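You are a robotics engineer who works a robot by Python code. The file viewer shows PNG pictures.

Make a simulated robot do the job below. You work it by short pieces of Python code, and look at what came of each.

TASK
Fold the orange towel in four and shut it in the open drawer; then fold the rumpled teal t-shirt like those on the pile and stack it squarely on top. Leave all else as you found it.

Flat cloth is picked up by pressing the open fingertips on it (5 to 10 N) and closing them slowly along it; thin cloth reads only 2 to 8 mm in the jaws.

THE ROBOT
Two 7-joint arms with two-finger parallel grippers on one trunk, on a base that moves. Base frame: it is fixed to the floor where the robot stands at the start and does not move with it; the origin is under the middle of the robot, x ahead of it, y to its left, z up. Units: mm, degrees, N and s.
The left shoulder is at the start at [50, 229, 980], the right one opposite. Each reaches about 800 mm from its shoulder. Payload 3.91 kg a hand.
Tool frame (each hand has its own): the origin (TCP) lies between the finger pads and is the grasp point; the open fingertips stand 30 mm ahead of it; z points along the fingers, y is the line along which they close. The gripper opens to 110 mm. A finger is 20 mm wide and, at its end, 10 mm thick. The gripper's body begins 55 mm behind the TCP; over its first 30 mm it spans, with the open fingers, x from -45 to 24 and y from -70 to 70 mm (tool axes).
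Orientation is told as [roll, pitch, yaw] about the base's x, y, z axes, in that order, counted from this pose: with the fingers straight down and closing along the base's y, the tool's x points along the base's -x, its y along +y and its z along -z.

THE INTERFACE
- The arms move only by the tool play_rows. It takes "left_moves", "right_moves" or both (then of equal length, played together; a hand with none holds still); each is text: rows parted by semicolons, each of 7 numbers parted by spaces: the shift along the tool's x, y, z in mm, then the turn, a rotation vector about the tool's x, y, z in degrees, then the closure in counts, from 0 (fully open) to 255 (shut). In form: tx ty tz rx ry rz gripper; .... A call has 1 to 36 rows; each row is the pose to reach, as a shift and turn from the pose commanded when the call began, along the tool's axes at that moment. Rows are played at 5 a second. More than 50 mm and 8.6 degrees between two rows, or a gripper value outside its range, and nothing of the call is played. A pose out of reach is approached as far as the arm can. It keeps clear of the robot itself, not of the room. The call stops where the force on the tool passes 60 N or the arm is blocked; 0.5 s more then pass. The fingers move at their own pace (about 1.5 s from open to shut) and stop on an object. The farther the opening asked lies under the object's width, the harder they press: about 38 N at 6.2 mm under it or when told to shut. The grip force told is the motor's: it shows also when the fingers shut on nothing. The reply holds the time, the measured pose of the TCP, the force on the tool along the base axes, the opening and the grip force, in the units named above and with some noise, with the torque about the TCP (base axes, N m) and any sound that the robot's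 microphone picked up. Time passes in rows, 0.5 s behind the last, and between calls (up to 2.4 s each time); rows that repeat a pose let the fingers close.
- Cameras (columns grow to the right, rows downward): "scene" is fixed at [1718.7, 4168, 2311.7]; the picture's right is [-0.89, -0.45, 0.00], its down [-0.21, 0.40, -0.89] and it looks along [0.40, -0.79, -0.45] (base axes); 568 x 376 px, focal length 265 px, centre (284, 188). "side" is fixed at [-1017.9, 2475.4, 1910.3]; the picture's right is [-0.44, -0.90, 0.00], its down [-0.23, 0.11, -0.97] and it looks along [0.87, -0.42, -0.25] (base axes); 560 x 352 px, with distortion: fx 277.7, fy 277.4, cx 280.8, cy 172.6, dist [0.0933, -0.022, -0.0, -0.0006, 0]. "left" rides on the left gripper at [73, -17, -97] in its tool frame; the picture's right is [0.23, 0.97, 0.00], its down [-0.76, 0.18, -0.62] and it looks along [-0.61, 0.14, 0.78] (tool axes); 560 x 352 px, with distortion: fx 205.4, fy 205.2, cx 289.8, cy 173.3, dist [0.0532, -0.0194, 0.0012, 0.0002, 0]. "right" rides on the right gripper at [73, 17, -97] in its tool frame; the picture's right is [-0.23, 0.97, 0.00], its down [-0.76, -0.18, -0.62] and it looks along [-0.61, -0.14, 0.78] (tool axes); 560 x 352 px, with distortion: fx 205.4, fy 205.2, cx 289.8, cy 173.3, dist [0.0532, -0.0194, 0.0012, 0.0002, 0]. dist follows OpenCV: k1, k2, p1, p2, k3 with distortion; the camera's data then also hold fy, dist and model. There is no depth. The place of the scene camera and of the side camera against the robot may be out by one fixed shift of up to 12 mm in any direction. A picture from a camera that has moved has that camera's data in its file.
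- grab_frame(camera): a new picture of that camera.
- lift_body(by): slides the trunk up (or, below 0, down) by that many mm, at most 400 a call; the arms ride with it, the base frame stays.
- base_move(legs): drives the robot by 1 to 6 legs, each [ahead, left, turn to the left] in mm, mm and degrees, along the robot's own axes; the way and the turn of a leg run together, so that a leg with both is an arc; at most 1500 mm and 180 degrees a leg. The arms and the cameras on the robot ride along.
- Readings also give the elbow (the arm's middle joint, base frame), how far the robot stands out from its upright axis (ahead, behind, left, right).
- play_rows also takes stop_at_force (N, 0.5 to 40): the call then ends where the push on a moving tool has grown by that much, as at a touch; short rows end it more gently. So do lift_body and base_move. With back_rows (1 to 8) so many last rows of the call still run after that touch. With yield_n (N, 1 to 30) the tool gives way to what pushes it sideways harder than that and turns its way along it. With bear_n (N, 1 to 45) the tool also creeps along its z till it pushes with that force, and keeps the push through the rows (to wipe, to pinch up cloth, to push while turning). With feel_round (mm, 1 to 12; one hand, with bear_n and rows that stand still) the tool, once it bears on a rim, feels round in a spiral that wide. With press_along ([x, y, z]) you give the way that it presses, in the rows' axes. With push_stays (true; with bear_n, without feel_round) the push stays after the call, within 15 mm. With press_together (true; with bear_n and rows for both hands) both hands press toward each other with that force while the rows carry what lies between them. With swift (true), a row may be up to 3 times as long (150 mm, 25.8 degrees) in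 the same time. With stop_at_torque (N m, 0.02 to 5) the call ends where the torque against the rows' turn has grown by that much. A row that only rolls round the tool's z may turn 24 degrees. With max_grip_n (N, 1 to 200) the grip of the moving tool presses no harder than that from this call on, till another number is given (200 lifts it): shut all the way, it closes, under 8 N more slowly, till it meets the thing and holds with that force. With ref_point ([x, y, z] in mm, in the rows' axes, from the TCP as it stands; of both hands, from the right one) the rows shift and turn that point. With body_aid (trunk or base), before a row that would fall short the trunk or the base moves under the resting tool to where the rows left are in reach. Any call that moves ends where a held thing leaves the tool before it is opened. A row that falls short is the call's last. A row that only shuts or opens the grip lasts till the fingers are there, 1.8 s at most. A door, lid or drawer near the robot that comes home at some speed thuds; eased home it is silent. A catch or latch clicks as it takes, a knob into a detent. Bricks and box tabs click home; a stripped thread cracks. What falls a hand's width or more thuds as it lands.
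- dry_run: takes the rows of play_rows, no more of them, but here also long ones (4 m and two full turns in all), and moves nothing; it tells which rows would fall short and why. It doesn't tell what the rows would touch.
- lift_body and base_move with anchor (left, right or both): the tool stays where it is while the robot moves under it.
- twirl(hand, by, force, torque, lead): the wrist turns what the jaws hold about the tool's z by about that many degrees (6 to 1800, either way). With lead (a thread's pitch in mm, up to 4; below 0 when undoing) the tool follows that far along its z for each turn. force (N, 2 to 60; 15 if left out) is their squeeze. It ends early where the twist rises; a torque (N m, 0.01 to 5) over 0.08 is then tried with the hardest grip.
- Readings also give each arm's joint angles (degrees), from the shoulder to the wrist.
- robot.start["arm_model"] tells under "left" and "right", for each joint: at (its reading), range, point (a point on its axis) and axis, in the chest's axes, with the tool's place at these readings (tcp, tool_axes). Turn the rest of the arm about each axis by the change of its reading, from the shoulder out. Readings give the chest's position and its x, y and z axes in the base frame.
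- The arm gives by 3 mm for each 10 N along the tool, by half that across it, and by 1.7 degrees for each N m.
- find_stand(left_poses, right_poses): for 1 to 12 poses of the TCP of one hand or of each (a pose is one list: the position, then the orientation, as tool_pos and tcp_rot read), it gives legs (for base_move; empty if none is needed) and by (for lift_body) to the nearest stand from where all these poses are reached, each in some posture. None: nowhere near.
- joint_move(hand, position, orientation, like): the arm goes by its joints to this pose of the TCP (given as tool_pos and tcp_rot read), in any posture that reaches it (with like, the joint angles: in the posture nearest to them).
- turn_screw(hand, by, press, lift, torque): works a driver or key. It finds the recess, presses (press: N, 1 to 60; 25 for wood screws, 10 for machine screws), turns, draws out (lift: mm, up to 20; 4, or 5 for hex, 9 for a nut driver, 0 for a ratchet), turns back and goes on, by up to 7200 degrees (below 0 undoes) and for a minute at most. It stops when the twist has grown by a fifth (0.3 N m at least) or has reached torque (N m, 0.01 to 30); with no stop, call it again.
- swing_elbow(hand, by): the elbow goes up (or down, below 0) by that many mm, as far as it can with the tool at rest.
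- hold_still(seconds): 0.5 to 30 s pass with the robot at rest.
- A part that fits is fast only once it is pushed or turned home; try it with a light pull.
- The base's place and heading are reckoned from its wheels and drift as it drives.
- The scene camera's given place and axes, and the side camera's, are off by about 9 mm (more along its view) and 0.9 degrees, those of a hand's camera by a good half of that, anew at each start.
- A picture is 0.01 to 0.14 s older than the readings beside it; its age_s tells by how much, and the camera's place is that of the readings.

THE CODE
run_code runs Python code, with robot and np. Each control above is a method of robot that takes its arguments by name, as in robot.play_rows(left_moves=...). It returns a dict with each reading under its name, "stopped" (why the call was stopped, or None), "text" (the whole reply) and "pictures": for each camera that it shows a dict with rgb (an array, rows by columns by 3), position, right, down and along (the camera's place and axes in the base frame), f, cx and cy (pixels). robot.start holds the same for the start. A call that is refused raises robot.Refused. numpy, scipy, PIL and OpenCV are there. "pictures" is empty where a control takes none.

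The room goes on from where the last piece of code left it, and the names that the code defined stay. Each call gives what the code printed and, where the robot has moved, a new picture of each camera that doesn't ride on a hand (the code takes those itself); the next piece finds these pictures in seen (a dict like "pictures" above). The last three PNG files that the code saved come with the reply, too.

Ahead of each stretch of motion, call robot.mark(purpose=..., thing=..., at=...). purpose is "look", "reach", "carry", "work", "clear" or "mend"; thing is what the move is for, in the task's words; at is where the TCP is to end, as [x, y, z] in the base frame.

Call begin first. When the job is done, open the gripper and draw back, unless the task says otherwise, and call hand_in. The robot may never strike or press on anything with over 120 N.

Request:
begin()

```text
The code runs in /workdir/runs/start0.
t: 0.0
left_tool_pos: [525.9, 196.8, 884.7]
left_tcp_rot: [-0.2, 0.2, 0.4]
left_contact_force: [0.0, 0.0, 0.0]
left_moment: [0.0, 0.0, 0.0]
left_width: 110.2
left_finger_force: 0.0
left_joint angles: [97.6, 36.3, -84.4, 81.9, -85.0, 100.9, -133.2]
left_elbow: [308.9, 396.9, 1016.0]
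right_tool_pos: [411.3, -261.3, 881.6]
right_tcp_rot: [0.2, -0.4, -0.4]
right_contact_force: [0.0, 0.0, 0.0]
right_moment: [0.0, 0.0, 0.0]
right_width: 110.2
right_finger_force: 0.0
right_joint angles: [104.8, 60.0, -90.6, 112.3, -78.6, 98.1, -126.5]
right_elbow: [216.8, -487.0, 1024.0]
trunk travel left (down, up): [-200.0, 303.0]
robot x, y, heading: [-0.5, -5.1, 0.1]
stands out: [570.0, 300.0, 460.0, 550.0]
chest position: [0.1, -0.1, 979.8]
chest axes: [[1.0, 0.0, 0.0], [0.0, 1.0, 0.0], [0.0, 0.0, 1.0]]
at 0 s; pictures: scene, side
```

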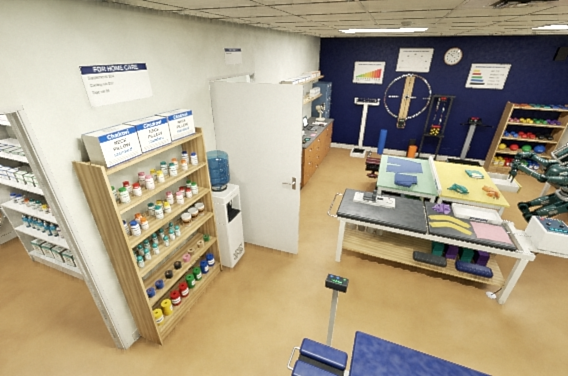

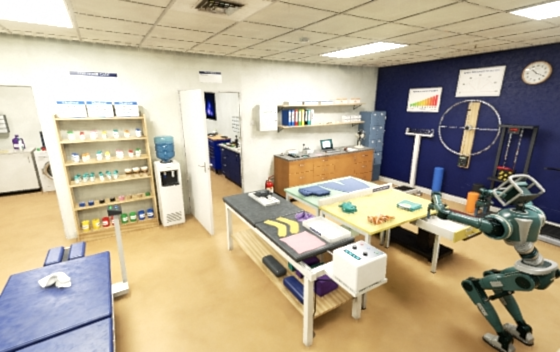

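```python
from PIL import Image
import cv2, json
print(robot.start.keys())
print({k:v for k,v in robot.start.items() if k not in('pictures','text')})
P=robot.start['pictures']
def save(img,name,box=None,s=1):
    im=Image.fromarray(img)
    if box: im=im.crop(box)
    if s!=1: im=im.resize((int(im.width*s),int(im.height*s)),Image.LANCZOS)
    im.save(name)
a=Image.fromarray(P['scene']['rgb']).crop((368,130,568,260)).resize((1200,780),Image.LANCZOS)
b=Image.fromarray(P['side']['rgb']).crop((300,160,500,290)).resize((1200,780),Image.LANCZOS)
c=Image.new('RGB',(1200,1560));c.paste(a,(0,0));c.paste(b,(0,780));c.save('fixed.png')
L=robot.grab_frame(camera='left');R=robot.grab_frame(camera='right')
print(L.keys(), L['text'])
print({k:v for k,v in L['pictures']['left'].items() if k!='rgb'})
save(L['pictures']['left']['rgb'],'l.png',s=2);save(R['pictures']['right']['rgb'],'r.png',s=2)
```

```text
dict_keys(['stopped', 'text', 't', 'left_tool_pos', 'left_tcp_rot', 'left_contact_force', 'left_moment', 'left_width', 'left_finger_force', 'left_joint angles', 'left_elbow', 'right_tool_pos', 'right_tcp_rot', 'right_contact_force', 'right_moment', 'right_width', 'right_finger_force', 'right_joint angles', 'right_elbow', 'trunk travel left (down, up)', 'robot x, y, heading', 'stands out', 'chest position', 'chest axes', 'pictures', 'arm_model'])
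{'stopped': None, 't': 0.0, 'left_tool_pos': [525.9, 196.8, 884.7], 'left_tcp_rot': [-0.2, 0.2, 0.4], 'left_contact_force': [0.0, 0.0, 0.0], 'left_moment': [0.0, 0.0, 0.0], 'left_width': 110.2, 'left_finger_force': 0.0, 'left_joint angles': [97.6, 36.3, -84.4, 81.9, -85.0, 100.9, -133.2], 'left_elbow': [308.9, 396.9, 1016.0], 'right_tool_pos': [411.3, -261.3, 881.6], 'right_tcp_rot': [0.2, -0.4, -0.4], 'right_contact_force': [0.0, 0.0, 0.0], 'right_moment': [0.0, 0.0, 0.0], 'right_width': 110.2, 'right_finger_force': 0.0, 'right_joint angles': [104.8, 60.0, -90.6, 112.3, -78.6, 98.1, -126.5], 'right_elbow': [216.8, -487.0, 1024.0], 'trunk travel left (down, up)': [-200.0, 303.0], 'robot x, y, heading': [-0.5, -5.1, 0.1], 'stands out': [570.0, 300.0, 460.0, 550.0], 'chest position': [0.1, -0.1, 979.8], 'chest axes': [[1.0, 0.0, 0.0], [0.0, 1.0, 0.0], [0.0, 0.0, 1.0]], 'arm_model': {'left': {'at': [97.62, 36.32, -84.35, 81.94, -84.99, 100.9, -133.21], 'range': [[-66.0, 170.0], [-23.0, 147.0], [-147.0, 147.0], [2.0, 144.0], [-164.0, 164.0], [-115.0, 115.0], [-172.0, 172.0]], 'point': [[50.0, 164.6, 0.0], [50.0, 229.0, 0.0], [124.3, 284.1, 9.9], [309.0, 396.6, 36.7], [388.2, 342.3, 56.4], [526.4, 197.3, 95.0], [526.3, 197.1, 40.0]], 'axis': [[0.0, -1.0, 0.0], [-0.1327, 0.0, 0.9912], [-0.7986, -0.5923, -0.1069], [0.1898, -0.0793, -0.9786], [-0.6775, 0.7109, -0.189], [0.7245, 0.6893, -0.0045], [0.0033, 0.003, 1.0]], 'slides': [False, False, False, False, False, False, False], 'tcp': [525.8, 196.7, -95.0], 'tool_axes': [[-1.0, -0.0062, 0.0033], [-0.0062, 1.0, -0.003], [-0.0033, -0.003, -1.0]]}, 'right': {'at': [104.8, 59.95, -90.57, 112.31, -78.61, 98.06, -126.47], 'range': [[-66.0, 170.0], [-23.0, 147.0], [-147.0, 147.0], [2.0, 144.0], [-164.0, 164.0], [-115.0, 115.0], [-172.0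, 172.0]], 'point': [[50.0, -164.6, 0.0], [50.0, -229.0, 0.0], [95.0, -309.5, 11.9], [216.9, -487.3, 43.9], [289.1, -423.5, 62.0], [410.0, -262.0, 92.0], [410.4, -261.8, 37.0]], 'axis': [[0.0, -1.0, 0.0], [0.2554, 0.0, -0.9668], [0.4841, -0.8656, 0.1279], [-0.2471, 0.005, 0.969], [0.5928, 0.7918, 0.1471], [-0.8002, 0.5997, -0.0032], [0.0067, 0.0036, -1.0]], 'slides': [False, False, False, False, False, False, False], 'tcp': [411.3, -261.3, -98.0], 'tool_axes': [[-1.0, 0.0067, -0.0067], [0.0067, 1.0, 0.0037], [0.0067, 0.0036, -1.0]]}}}
dict_keys(['stopped', 'text', 'taken', 'pictures']) taken
{'position': array([453.6, 178.8, 982.1]), 'right': array([-0.2339,  0.9722, -0.0016]), 'down': array([0.7628, 0.1845, 0.6197]), 'along': array([ 0.6028,  0.1437, -0.7848]), 'f': 205.4, 'cx': 289.8, 'cy': 173.3, 'fy': 205.2, 'dist': array([ 0.0532, -0.0194,  0.0012,  0.0002,  0.    ]), 'model': 'radial', 'age_s': 0.041}
at 0 s; pictures: fixed.png, l.png, r.png
```

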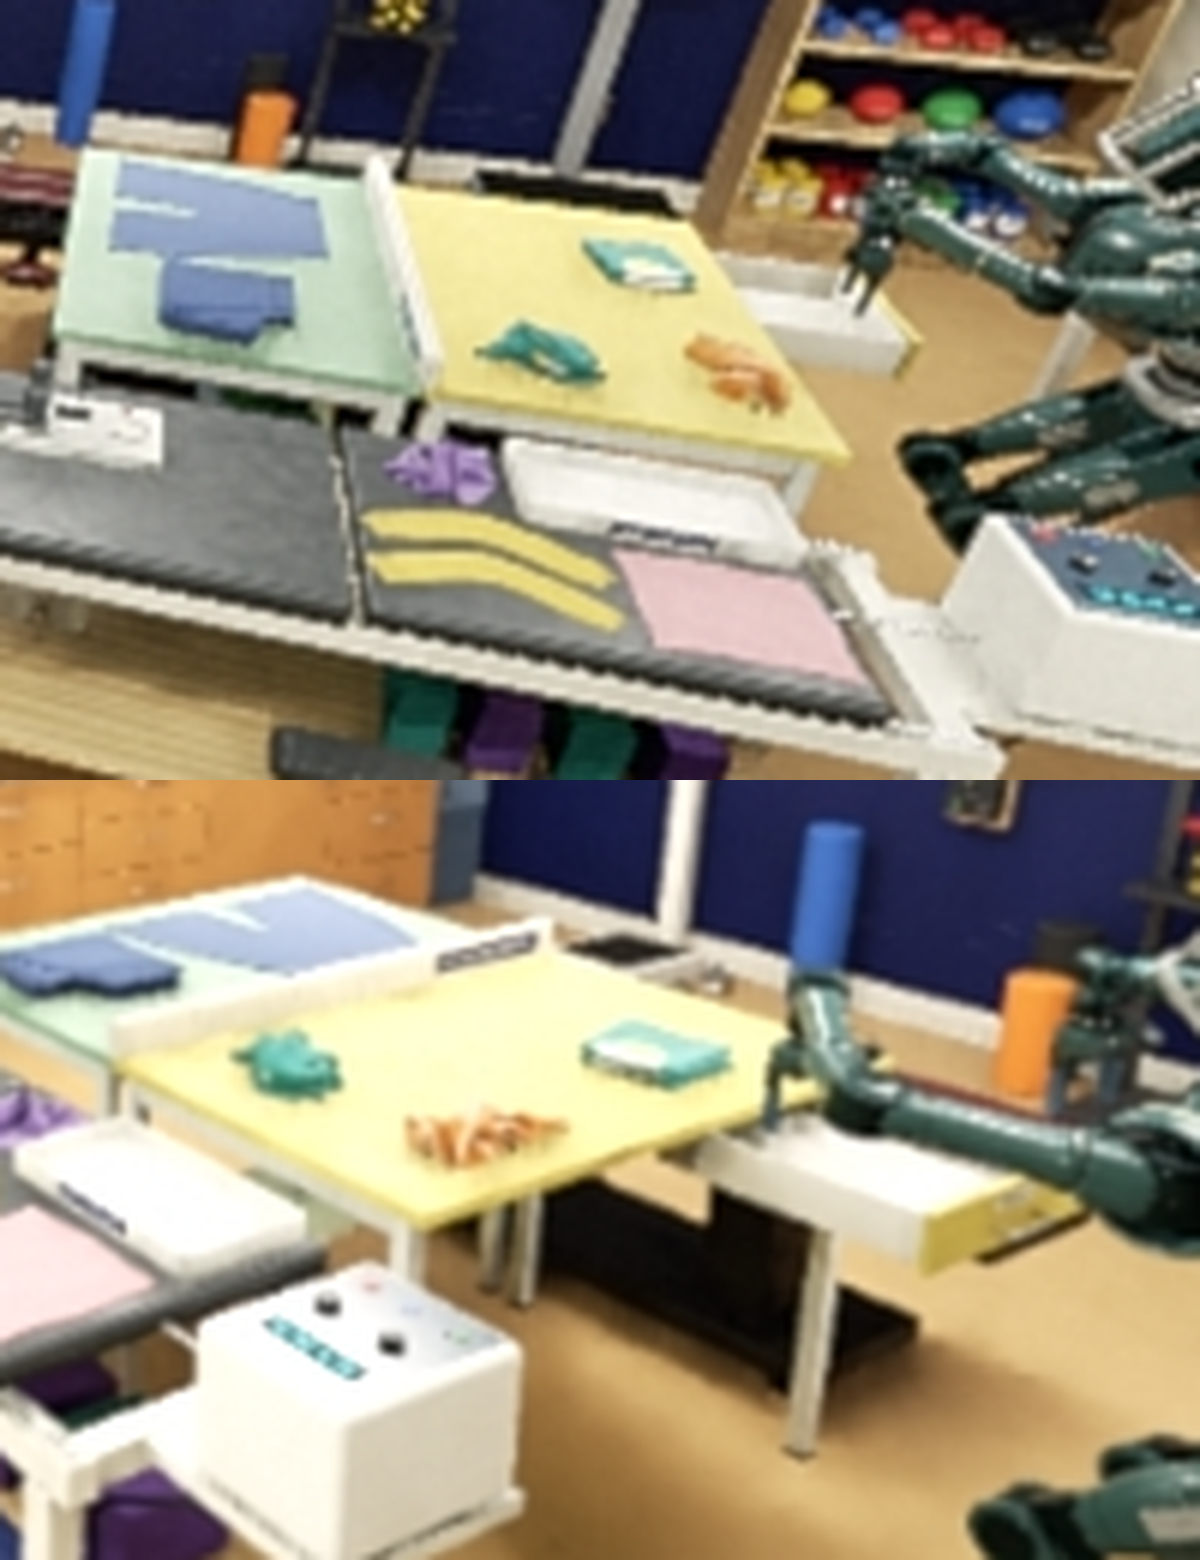

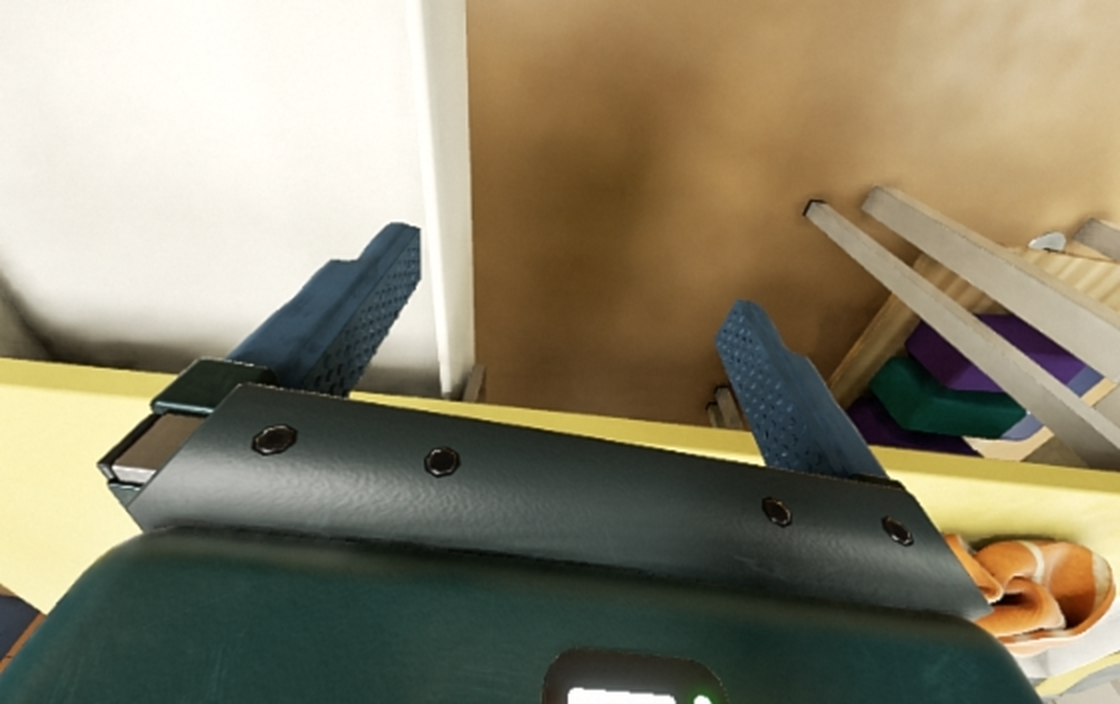

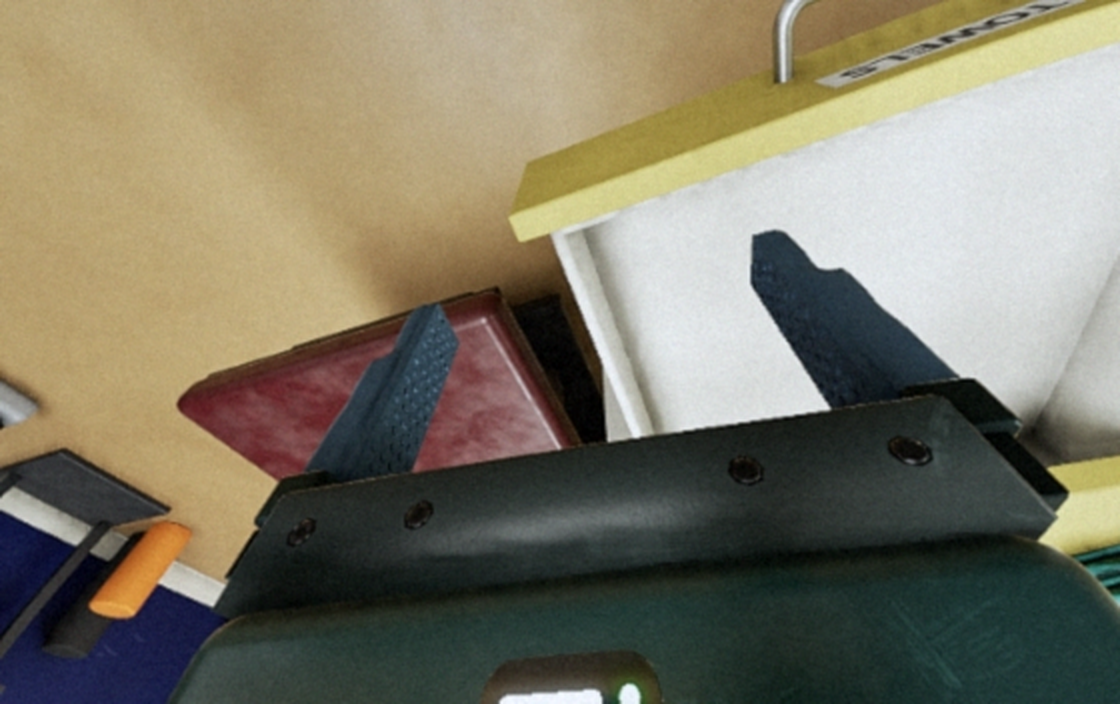

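```python
from scipy.spatial.transform import Rotation as Rot
def Kd(c):
    K=np.array([[c['f'],0,c['cx']],[0,c.get('fy',c['f']),c['cy']],[0,0,1.]]); d=np.array(c.get('dist',np.zeros(5)),float); return K,d
def Rc(c):
    M=np.array([c['right'],c['down'],c['along']],float).T
    u,s,vt=np.linalg.svd(M); return u@vt
def ray(c,u,v):
    K,d=Kd(c)
    p=cv2.undistortPointsIter(np.array([[[u,v]]],float),K,d,None,None,(3,100,1e-9))[0,0]
    r=Rc(c)@np.array([p[0],p[1],1.]); return np.array(c['position'],float), r/np.linalg.norm(r)
def hit(c,u,v,z):
    o,r=ray(c,u,v); return o+r*(z-o[2])/r[2]
def proj(c,X):
    X=np.atleast_2d(np.array(X,float)); K,d=Kd(c)
    Y=(X-np.array(c['position']))@Rc(c)
    x=Y[:,0]/Y[:,2];y=Y[:,1]/Y[:,2];r2=x*x+y*y
    f=1+d[0]*r2+d[1]*r2*r2+d[4]*r2**3
    xd=x*f+2*d[2]*x*y+d[3]*(r2+2*x*x); yd=y*f+d[2]*(r2+2*y*y)+2*d[3]*x*y
    o=np.stack([K[0,0]*xd+K[0,2],K[1,1]*yd+K[1,2]],1)
    o[(Y[:,2]<=1)|(r2>3.4)]=-1e4
    return o
def tri(obs):
    A=np.zeros((3,3));b=np.zeros(3);rs=[]
    for c,u,v in obs:
        o,r=ray(c,u,v);M=np.eye(3)-np.outer(r,r);A+=M;b+=M@o;rs.append((o,M))
    X=np.linalg.solve(A,b); return X.round(1),[round(np.linalg.norm(M@(X-o)),1) for o,M in rs]
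S=P['scene'];D=P['side'];L0=L['pictures']['left'];R0=R['pictures']['right']
sc=lambda x,y:(S,368+x/6-.5,130+y/6-.5); sd=lambda x,y:(D,300+x/6-.5,160+(y-780)/6-.5)
print('near-left',tri([sc(850,455),sd(420,1218)]))
print('far-left',tri([sc(432,392),sd(122,1060)]))
print('far-right',tri([sc(392,187),sd(555,952)]))
print('towel',tri([sc(740,372),sd(482,1138)]))
print('shirt',tri([sc(545,355),sd(290,1068)]))
print('pile',tri([sc(640,258),sd(657,1045)]))
print('drawer fl',tri([sc(918,345),sd(925,1215)]))
for z in (700,750,780):
    print(z,[hit(L0,u/2,v/2,z).round() for u,v in [(0,358),(1119,468),(1050,590)]],[hit(R0,u/2,v/2,z).round() for u,v in [(510,215),(520,240),(1119,458),(1119,48)]])
```

```text
near-left (array([647.6, 809.8, 804.7]), [np.float64(13.5), np.float64(13.5)])
far-left (array([1328.1,  867.9,  805.4]), [np.float64(5.8), np.float64(5.8)])
far-right (array([1413.6, -264.3,  830.2]), [np.float64(8.8), np.float64(8.8)])
towel (array([786.5, 556.4, 824.6]), [np.float64(13.7), np.float64(13.7)])
shirt (array([1129.2,  654. ,  830.7]), [np.float64(10.7), np.float64(10.7)])
pile (array([910.9,  36.5, 848.5]), [np.float64(9.8), np.float64(9.8)])
drawer fl (array([394.4, 100.2, 775.1]), [np.float64(8.7), np.float64(8.7)])
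700 [array([ 800., -256.,  700.]), array([695., 838., 700.]), array([ 961., 1039.,  700.])] [array([ 432., -315.,  700.]), array([ 451., -315.,  700.]), array([844., 233., 700.]), array([423.,  38., 700.])]
750 [array([ 739., -179.,  750.]), array([652., 721., 750.]), array([871., 886., 750.])] [array([ 415., -303.,  750.]), array([ 431., -302.,  750.]), array([754., 147., 750.]), array([408., -12., 750.])]
780 [array([ 702., -133.,  780.]), array([626., 651., 780.]), array([817., 795., 780.])] [array([ 405., -295.,  780.]), array([ 419., -295.,  780.]), array([699.,  96., 780.]), array([399., -43., 780.])]
at 0 s; pictures: none, as the robot has not moved
```

```python
fr={k:[robot.grab_frame(camera=k)['pictures'][k]['rgb'].astype(float) for i in range(8)] for k in('scene','side')}
av={k:np.mean(v,0).astype(np.uint8) for k,v in fr.items()}
save(av['scene'],'a.png',(400,130,568,320),7)
save(av['side'],'b.png',(290,160,560,352),5)
```

```text
at 0 s; pictures: a.png, b.png
```

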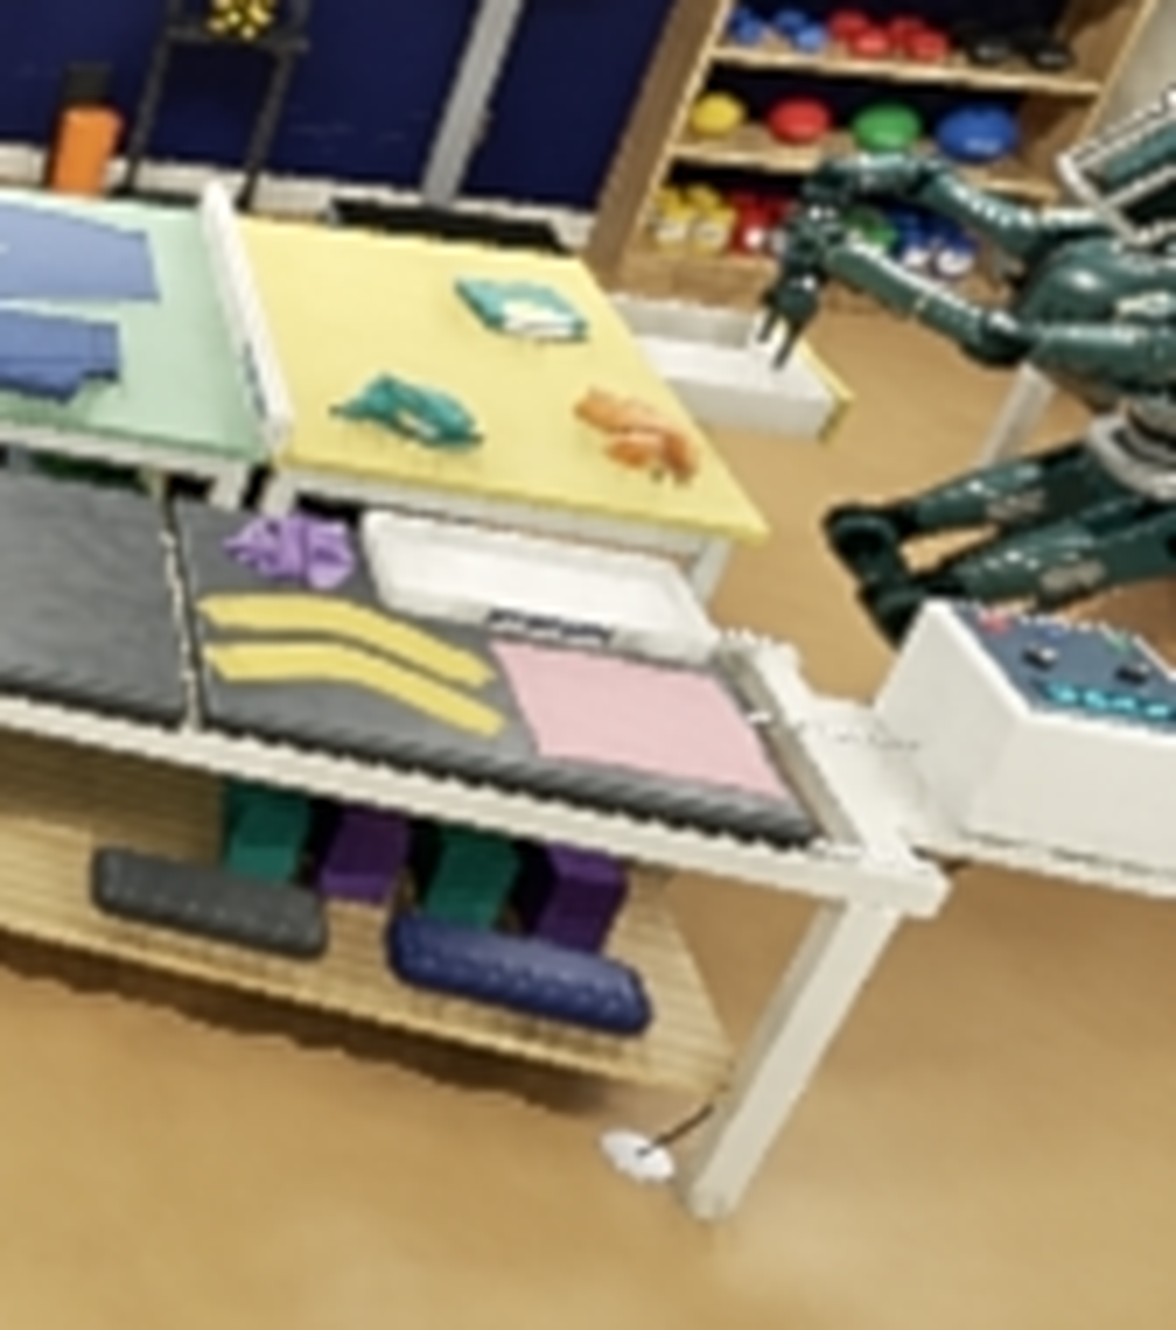

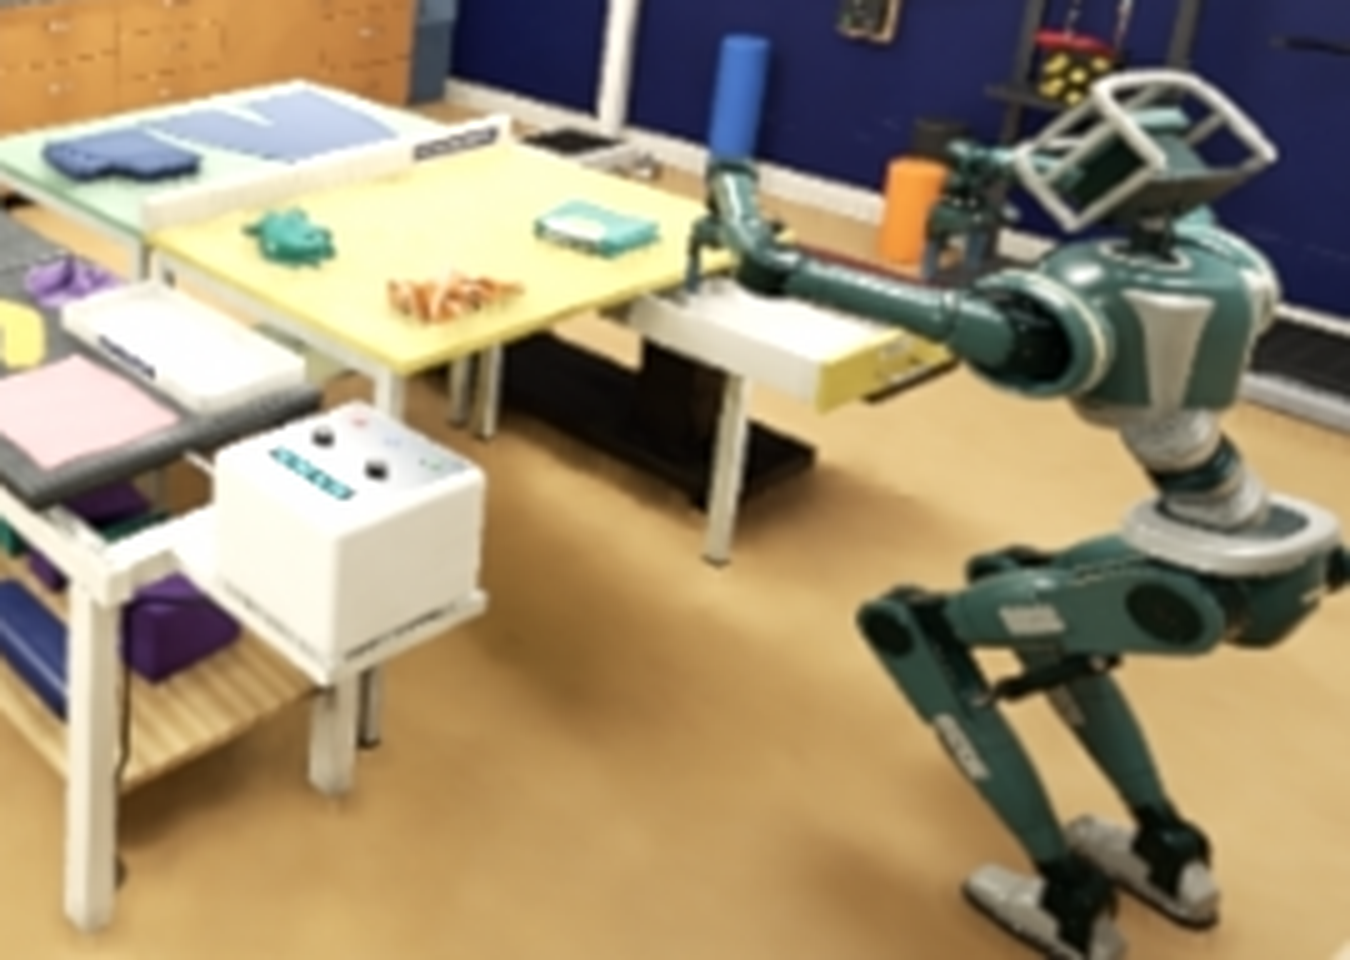

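```python
sc=lambda x,y:(S,400+x/7-.5,130+y/7-.5); sd=lambda x,y:(D,290+x/5-.5,160+y/5-.5)
print('box top far',tri([sc(935,600),sd(355,402)]))
print('box top',tri([sc(1030,705),sd(215,462)]))
print('leg foot',tri([sc(712,1210),sd(88,925)]))
for n,p in dict(tleg=(370,745),bleg=(330,790),rleg=(715,562),toeL=(965,890),toeR=(1068,830),heelR=(1210,915)).items(): print(n,hit(*sd(*p),0).round())
for n,p in dict(b1=(485,475),b2=(335,540),b3=(355,402),b4=(215,462)).items(): print(n,hit(*sd(*p),950).round(),hit(*sd(*p),1000).round())
print('knee',tri([sc(880,600),sd(880,625)]))
print(hit(*sd(862,615),400),hit(*sd(862,615),500))
am=robot.start['arm_model']
for h in am:
    p=np.array(am[h]['point']); print(np.linalg.norm(p[3]-p[1]),np.linalg.norm(p[5]-p[3]),np.linalg.norm(p[5]-am[h]['tcp']))
print(robot.find_stand(left_poses=[[786,650,800,0,0,0],[786,650,1250,0,0,0]],right_poses=[[786,450,800,0,0,0],[786,350,1250,0,0,0]]))
print(robot.find_stand(left_poses=[[1129,650,800,0,0,0]]))
```

```text
box top far (array([ 507.8, 1036.8,  850.9]), [np.float64(10.6), np.float64(10.6)])
box top (array([ 473.9, 1322.4,  848.7]), [np.float64(22.6), np.float64(22.6)])
leg foot (array([ 576.4, 1460.7,    4.8]), [np.float64(13.0), np.float64(13.0)])
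tleg [679. 790.   0.]
bleg [624. 933.   0.]
rleg [ 802. -316.    0.]
toeL [ 44. 130.   0.]
toeR [  51. -163.    0.]
heelR [-135. -173.    0.]
b1 [ 136. 1168.  950.] [  76. 1236. 1000.]
b2 [ 104. 1436.  950.] [  46. 1490. 1000.]
b3 [ 352. 1187.  950.] [ 280. 1254. 1000.]
b4 [ 304. 1461.  950.] [ 235. 1514. 1000.]
knee (array([224.7, 124.1, 391.8]), [np.float64(24.5), np.float64(24.5)])
[224.63175105 181.02768719 400.        ] [142.36122526 332.94269168 500.        ]
310.6728987214688 300.63622536214757 190.00189472739476
310.64724367037286 300.6015801688341 190.00573675549904
{'stopped': None, 'text': 'legs: [[375.0, 450.0, 0.0]]\nby: 200.0', 'legs': [[375.0, 450.0, 0.0]], 'by': 200.0, 'pictures': {}}
{'stopped': None, 'text': 'legs: [[450.0, 375.0, 0.0], [0.0, 0.0, -60.0]]\nby: 0.0', 'legs': [[450.0, 375.0, 0.0], [0.0, 0.0, -60.0]], 'by': 0.0, 'pictures': {}}
at 0 s; pictures: scene, side
```

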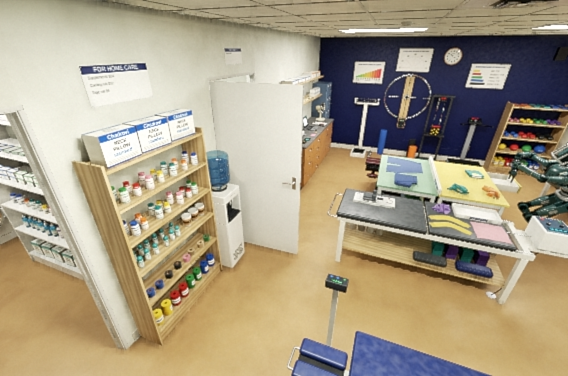

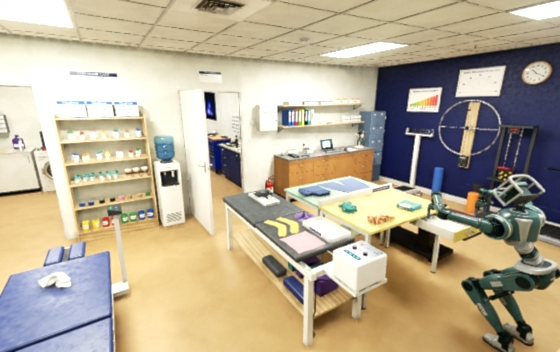

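```python
from PIL import ImageDraw
from scipy.interpolate import PchipInterpolator
RT0=np.diag([-1.,1,-1])
def rpy2R(r): return Rot.from_euler('xyz',r,degrees=True).as_matrix()@RT0
def R2rpy(R): return Rot.from_matrix(R@RT0).as_euler('xyz',degrees=True)
ST=dict(robot.start); GR={'left':0,'right':0}
def upd(r,show=True):
    global ST
    for k,v in r.items():
        if k not in('pictures',): ST[k]=v
    if show:
        print('t',r.get('t'),'stopped',r.get('stopped'),'base',r.get('robot x, y, heading'),'chest',r.get('chest position'))
        for h in('left','right'):
            if h+'_tool_pos' in r: print(' ',h,r[h+'_tool_pos'],r[h+'_tcp_rot'],'F',r[h+'_contact_force'],'w',r[h+'_width'],r[h+'_finger_force'],'q',r[h+'_joint angles'],'el',r[h+'_elbow'])
        known=('t:','left_','right_','trunk travel','robot x','stands out','chest ')
        ex=[l for l in r['text'].split('\n') if not l.startswith(known)]
        if ex: print('  >>',' | '.join(ex))
    return r
def pose(h): return np.array(ST[h+'_tool_pos'],float),rpy2R(ST[h+'_tcp_rot'])
SH=[]
def snap(h,n=4):
    ps=[robot.grab_frame(camera=h)['pictures'][h] for i in range(n)]
    c=dict(ps[-1]); c['rgb']=np.mean([p['rgb'].astype(float) for p in ps],0).round().astype(np.uint8); c['name']=h; c['w']=ST.get(h+'_width'); SH.append(c); return c
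ZT=802.
def ortho(c,x0,x1,y0,y1,z=None,s=1.5,grid=50,name=None,marks=()):
    z=ZT if z is None else z
    W=int((y1-y0)*s);H=int((x1-x0)*s)
    yy,xx=np.meshgrid(y1-(np.arange(W)+.5)/s,x1-(np.arange(H)+.5)/s)
    uv=proj(c,np.stack([xx.ravel(),yy.ravel(),np.full(xx.size,z)],1)).astype(np.float32)
    im=cv2.remap(c['rgb'],uv[:,0].reshape(H,W),uv[:,1].reshape(H,W),cv2.INTER_CUBIC)
    im=Image.fromarray(im)
    if grid:
        d=ImageDraw.Draw(im,'RGBA')
        for x in range(int(np.ceil(x0/grid))*grid,int(x1)+1,grid):
            d.line([(0,(x1-x)*s),(W,(x1-x)*s)],fill=(0,0,255,70 if x%100==0 else 30)); d.text((2,(x1-x)*s),str(x),fill=(255,0,0,255))
        for y in range(int(np.ceil(y0/grid))*grid,int(y1)+1,grid):
            d.line([((y1-y)*s,0),((y1-y)*s,H)],fill=(0,0,255,70 if y%100==0 else 30)); d.text(((y1-y)*s+2,2),str(y),fill=(255,0,0,255))
        for m in marks:
            u,v=(y1-m[1])*s,(x1-m[0])*s; d.ellipse([u-4,v-4,u+4,v+4],outline=(255,0,255,255),width=2)
    if name: im.save(name)
    return im
def raw(c,name,box=None,s=2,flip=True):
    im=Image.fromarray(c['rgb'])
    if box is None: box=(0,0,im.width,im.height)
    im=im.crop(box); im=im.resize((int(im.width*s),int(im.height*s)),Image.BICUBIC)
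    if flip: im=im.rotate(180)
    d=ImageDraw.Draw(im)
    st=20 if s>=3 else 50
    for u in range(int(np.ceil(box[0]/st))*st,box[2],st):
        x=(u+.5-box[0])*s; x=im.width-x if flip else x; d.line([(x,0),(x,8)],fill=(255,0,0)); d.text((x+2,8),str(u),fill=(255,0,0))
    for v in range(int(np.ceil(box[1]/st))*st,box[3],st):
        y=(v+.5-box[1])*s; y=im.height-y if flip else y; d.line([(0,y),(8,y)],fill=(255,0,0)); d.text((10,y-4),str(v),fill=(255,0,0))
    if name: im.save(name)
    return im
robot.mark(purpose='reach',thing='orange towel',at=[526,197,1135])
upd(robot.lift_body(by=250))
l1=snap('left');r1=snap('right')
raw(l1,'l.png');raw(r1,'r.png')
```

```text
t 3.6 stopped None base [-0.5, -5.1, 0.1] chest [0.0, 0.0, 1229.8]
  left [525.9, 197.1, 1133.8] [-0.2, 0.2, 0.4] F [0.0, 0.1, 0.2] w 110.2 0.1 q [97.5, 36.4, -84.4, 82.0, -85.0, 100.8, -133.2] el [308.9, 397.2, 1266.1]
  right [411.4, -261.2, 1131.2] [0.2, -0.4, -0.4] F [0.1, 0.2, 0.1] w 110.2 0.2 q [104.8, 59.9, -90.7, 112.4, -78.6, 97.9, -126.4] el [217.0, -487.0, 1273.8]
at 4 s; pictures: scene, side, l.png, r.png
```

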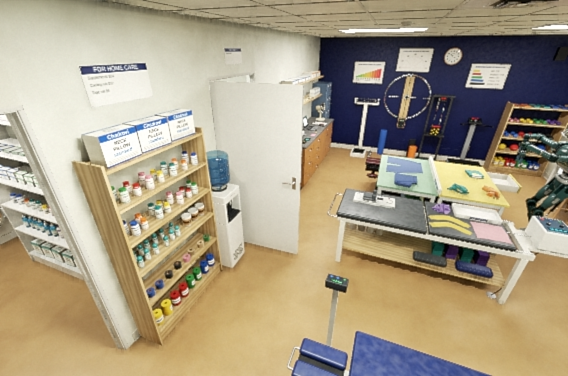

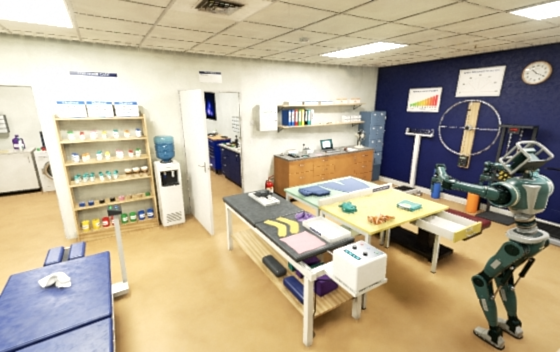

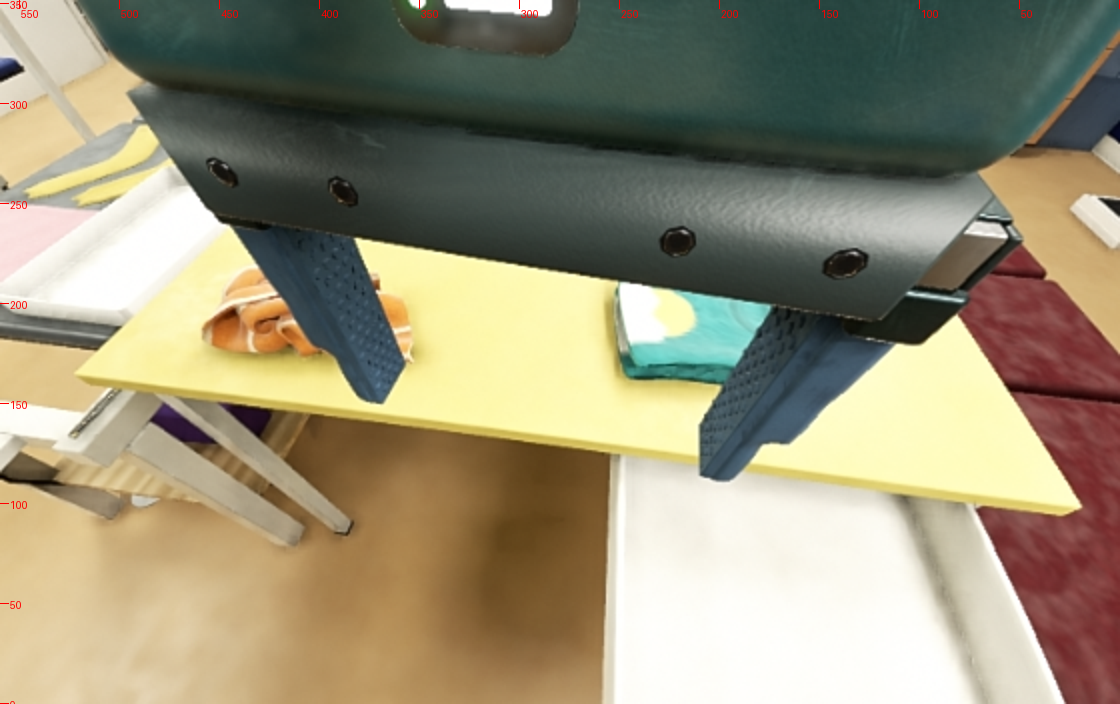

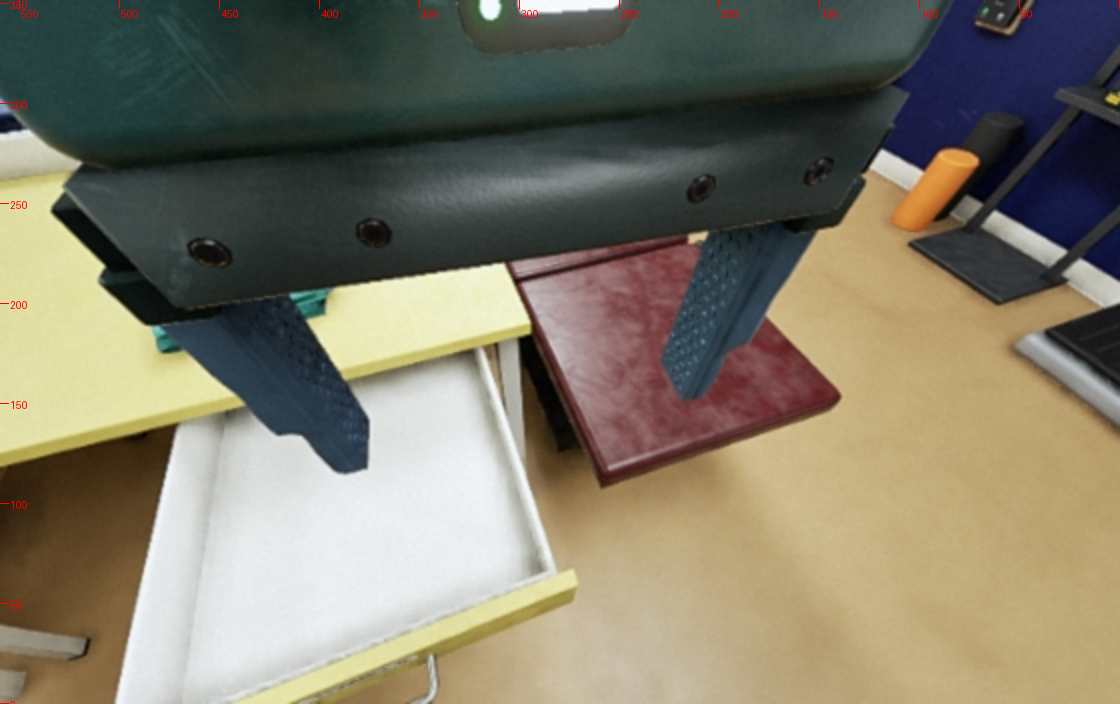

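```python
fl=lambda c,x,y:(c,560-x/2-.5,352-y/2-.5)
nf=lambda c,x,y:(c,x/2-.5,y/2-.5)
print('table near right top',tri([fl(l1,1081,507),fl(r1,531,322)]))
print('drawer front right top outer',tri([fl(r1,577,585),nf(R0,509,216)]), 'inner',tri([fl(r1,573,570),nf(R0,520,241)]),'bottom',tri([fl(r1,574,601),nf(R0,527,164)]))
print('drawer side/front junction',tri([fl(r1,556,572),nf(R0,552,234)]))
print('handle root',tri([fl(r1,432,657),nf(R0,783,80)]))
for z in (790,800,810): print(z,hit(*fl(l1,76,375),z).round(),hit(*fl(l1,1081,507),z).round(),hit(*fl(r1,531,322),z).round(),hit(*fl(r1,0,452),z).round(), hit(*nf(L0,0,375),z).round(),hit(*nf(L0,1119,490),z).round())
for z in (740,760,770): print(z,[hit(*fl(l1,*p),z).round() for p in[(611,456),(603,700),(975,505),(1062,700)]],[hit(*fl(r1,*p),z).round() for p in[(178,425),(117,700),(484,348),(556,572)]],[hit(*nf(L0,*p),z).round() for p in[(466,0),(473,360)]])
print('floor corner',tri([fl(r1,540,565),nf(R0,612,217)]))
ortho(l1,350,1050,-400,900,s=1,name='l.png');ortho(r1,300,1000,-500,500,z=765,s=1,name='r.png')
```

```text
table near right top (array([ 728.2, -323.2,  803.1]), [np.float64(6.0), np.float64(6.0)])
drawer front right top outer (array([ 408.1, -297.3,  772.7]), [np.float64(0.9), np.float64(0.9)]) inner (array([ 422. , -296.8,  772.3]), [np.float64(0.3), np.float64(0.3)]) bottom (array([ 410.3, -300.1,  667.1]), [np.float64(0.4), np.float64(0.4)])
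drawer side/front junction (array([ 426. , -280.7,  762.9]), [np.float64(0.3), np.float64(0.3)])
handle root (array([ 392.4, -144.3,  712.6]), [np.float64(0.4), np.float64(0.4)])
790 [624. 826. 790.] [ 730. -332.  790.] [ 748. -328.  790.] [691. 299. 790.] [ 704. -125.  790.] [639. 654. 790.]
800 [620. 811. 800.] [ 723. -321.  800.] [ 739. -326.  800.] [683. 287. 800.] [ 691. -110.  800.] [630. 629. 800.]
810 [616. 796. 810.] [ 717. -309.  810.] [ 730. -324.  810.] [675. 275. 810.] [678. -94. 810.] [620. 604. 810.]
740 [array([695., 143., 740.]), array([459., 121., 740.]), array([ 735., -271.,  740.]), array([ 555., -285.,  740.])] [array([721., 156., 740.]), array([425., 127., 740.]), array([ 758., -254.,  740.]), array([ 430., -282.,  740.])] [array([460., 128., 740.]), array([671., 146., 740.])]
760 [array([685., 144., 760.]), array([459., 123., 760.]), array([ 724., -253.,  760.]), array([ 551., -266.,  760.])] [array([705., 140., 760.]), array([422., 112., 760.]), array([ 741., -254.,  760.]), array([ 427., -281.,  760.])] [array([460., 132., 760.]), array([653., 148., 760.])]
770 [array([680., 145., 770.]), array([459., 124., 770.]), array([ 718., -244.,  770.]), array([ 548., -256.,  770.])] [array([698., 132., 770.]), array([420., 104., 770.]), array([ 732., -253.,  770.]), array([ 425., -280.,  770.])] [array([460., 134., 770.]), array([644., 150., 770.])]
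floor corner (array([ 442.1, -257.7,  723.8]), [np.float64(10.4), np.float64(10.4)])
at 4 s; pictures: l.png, r.png
```

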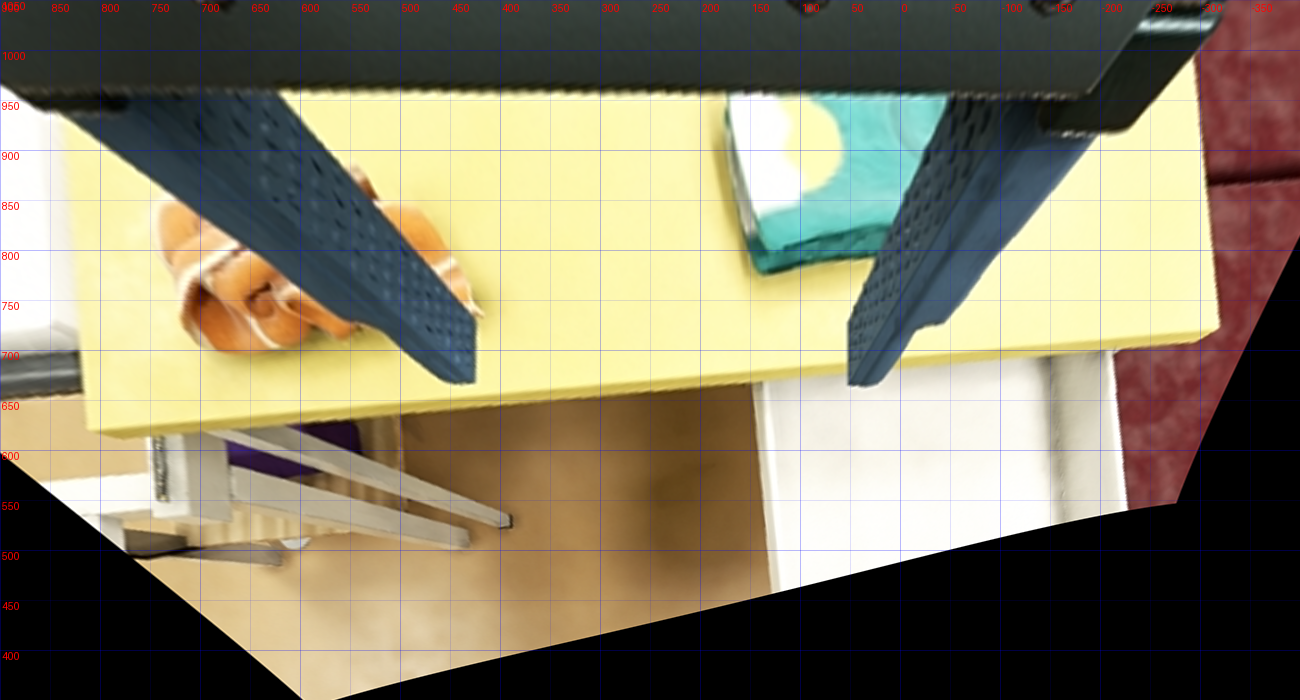

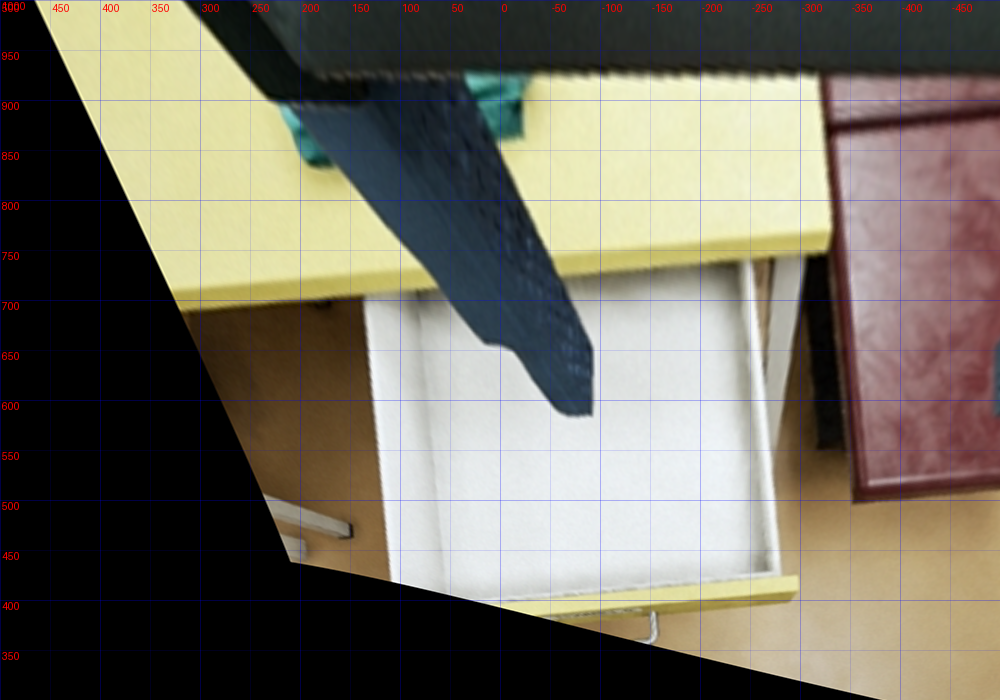

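```python
robot.mark(purpose='reach',thing='orange towel',at=[690,690,1134])
upd(robot.base_move(legs=[[205,450,5.3]]))
l2=snap('left');r2=snap('right')
raw(l2,'l.png');raw(r2,'r.png');ortho(l2,600,1100,300,900,s=2,name='o.png')
```

```text
t 8.0 stopped None base [182.8, 467.0, 5.4] chest [182.4, 466.4, 1229.8]
  left [688.0, 711.0, 1134.2] [-0.2, 0.2, 5.7] F [0.2, -0.2, 0.4] w 110.2 0.1 q [97.6, 36.3, -84.4, 81.9, -85.0, 100.8, -133.2] el [452.9, 890.0, 1266.0]
  right [616.3, 244.4, 1131.5] [0.2, -0.4, 4.9] F [0.2, 0.0, 0.2] w 110.2 0.0 q [104.9, 59.9, -90.7, 112.3, -78.6, 98.0, -126.5] el [443.0, 0.9, 1273.9]
at 8 s; pictures: scene, side, l.png, r.png, o.png
```

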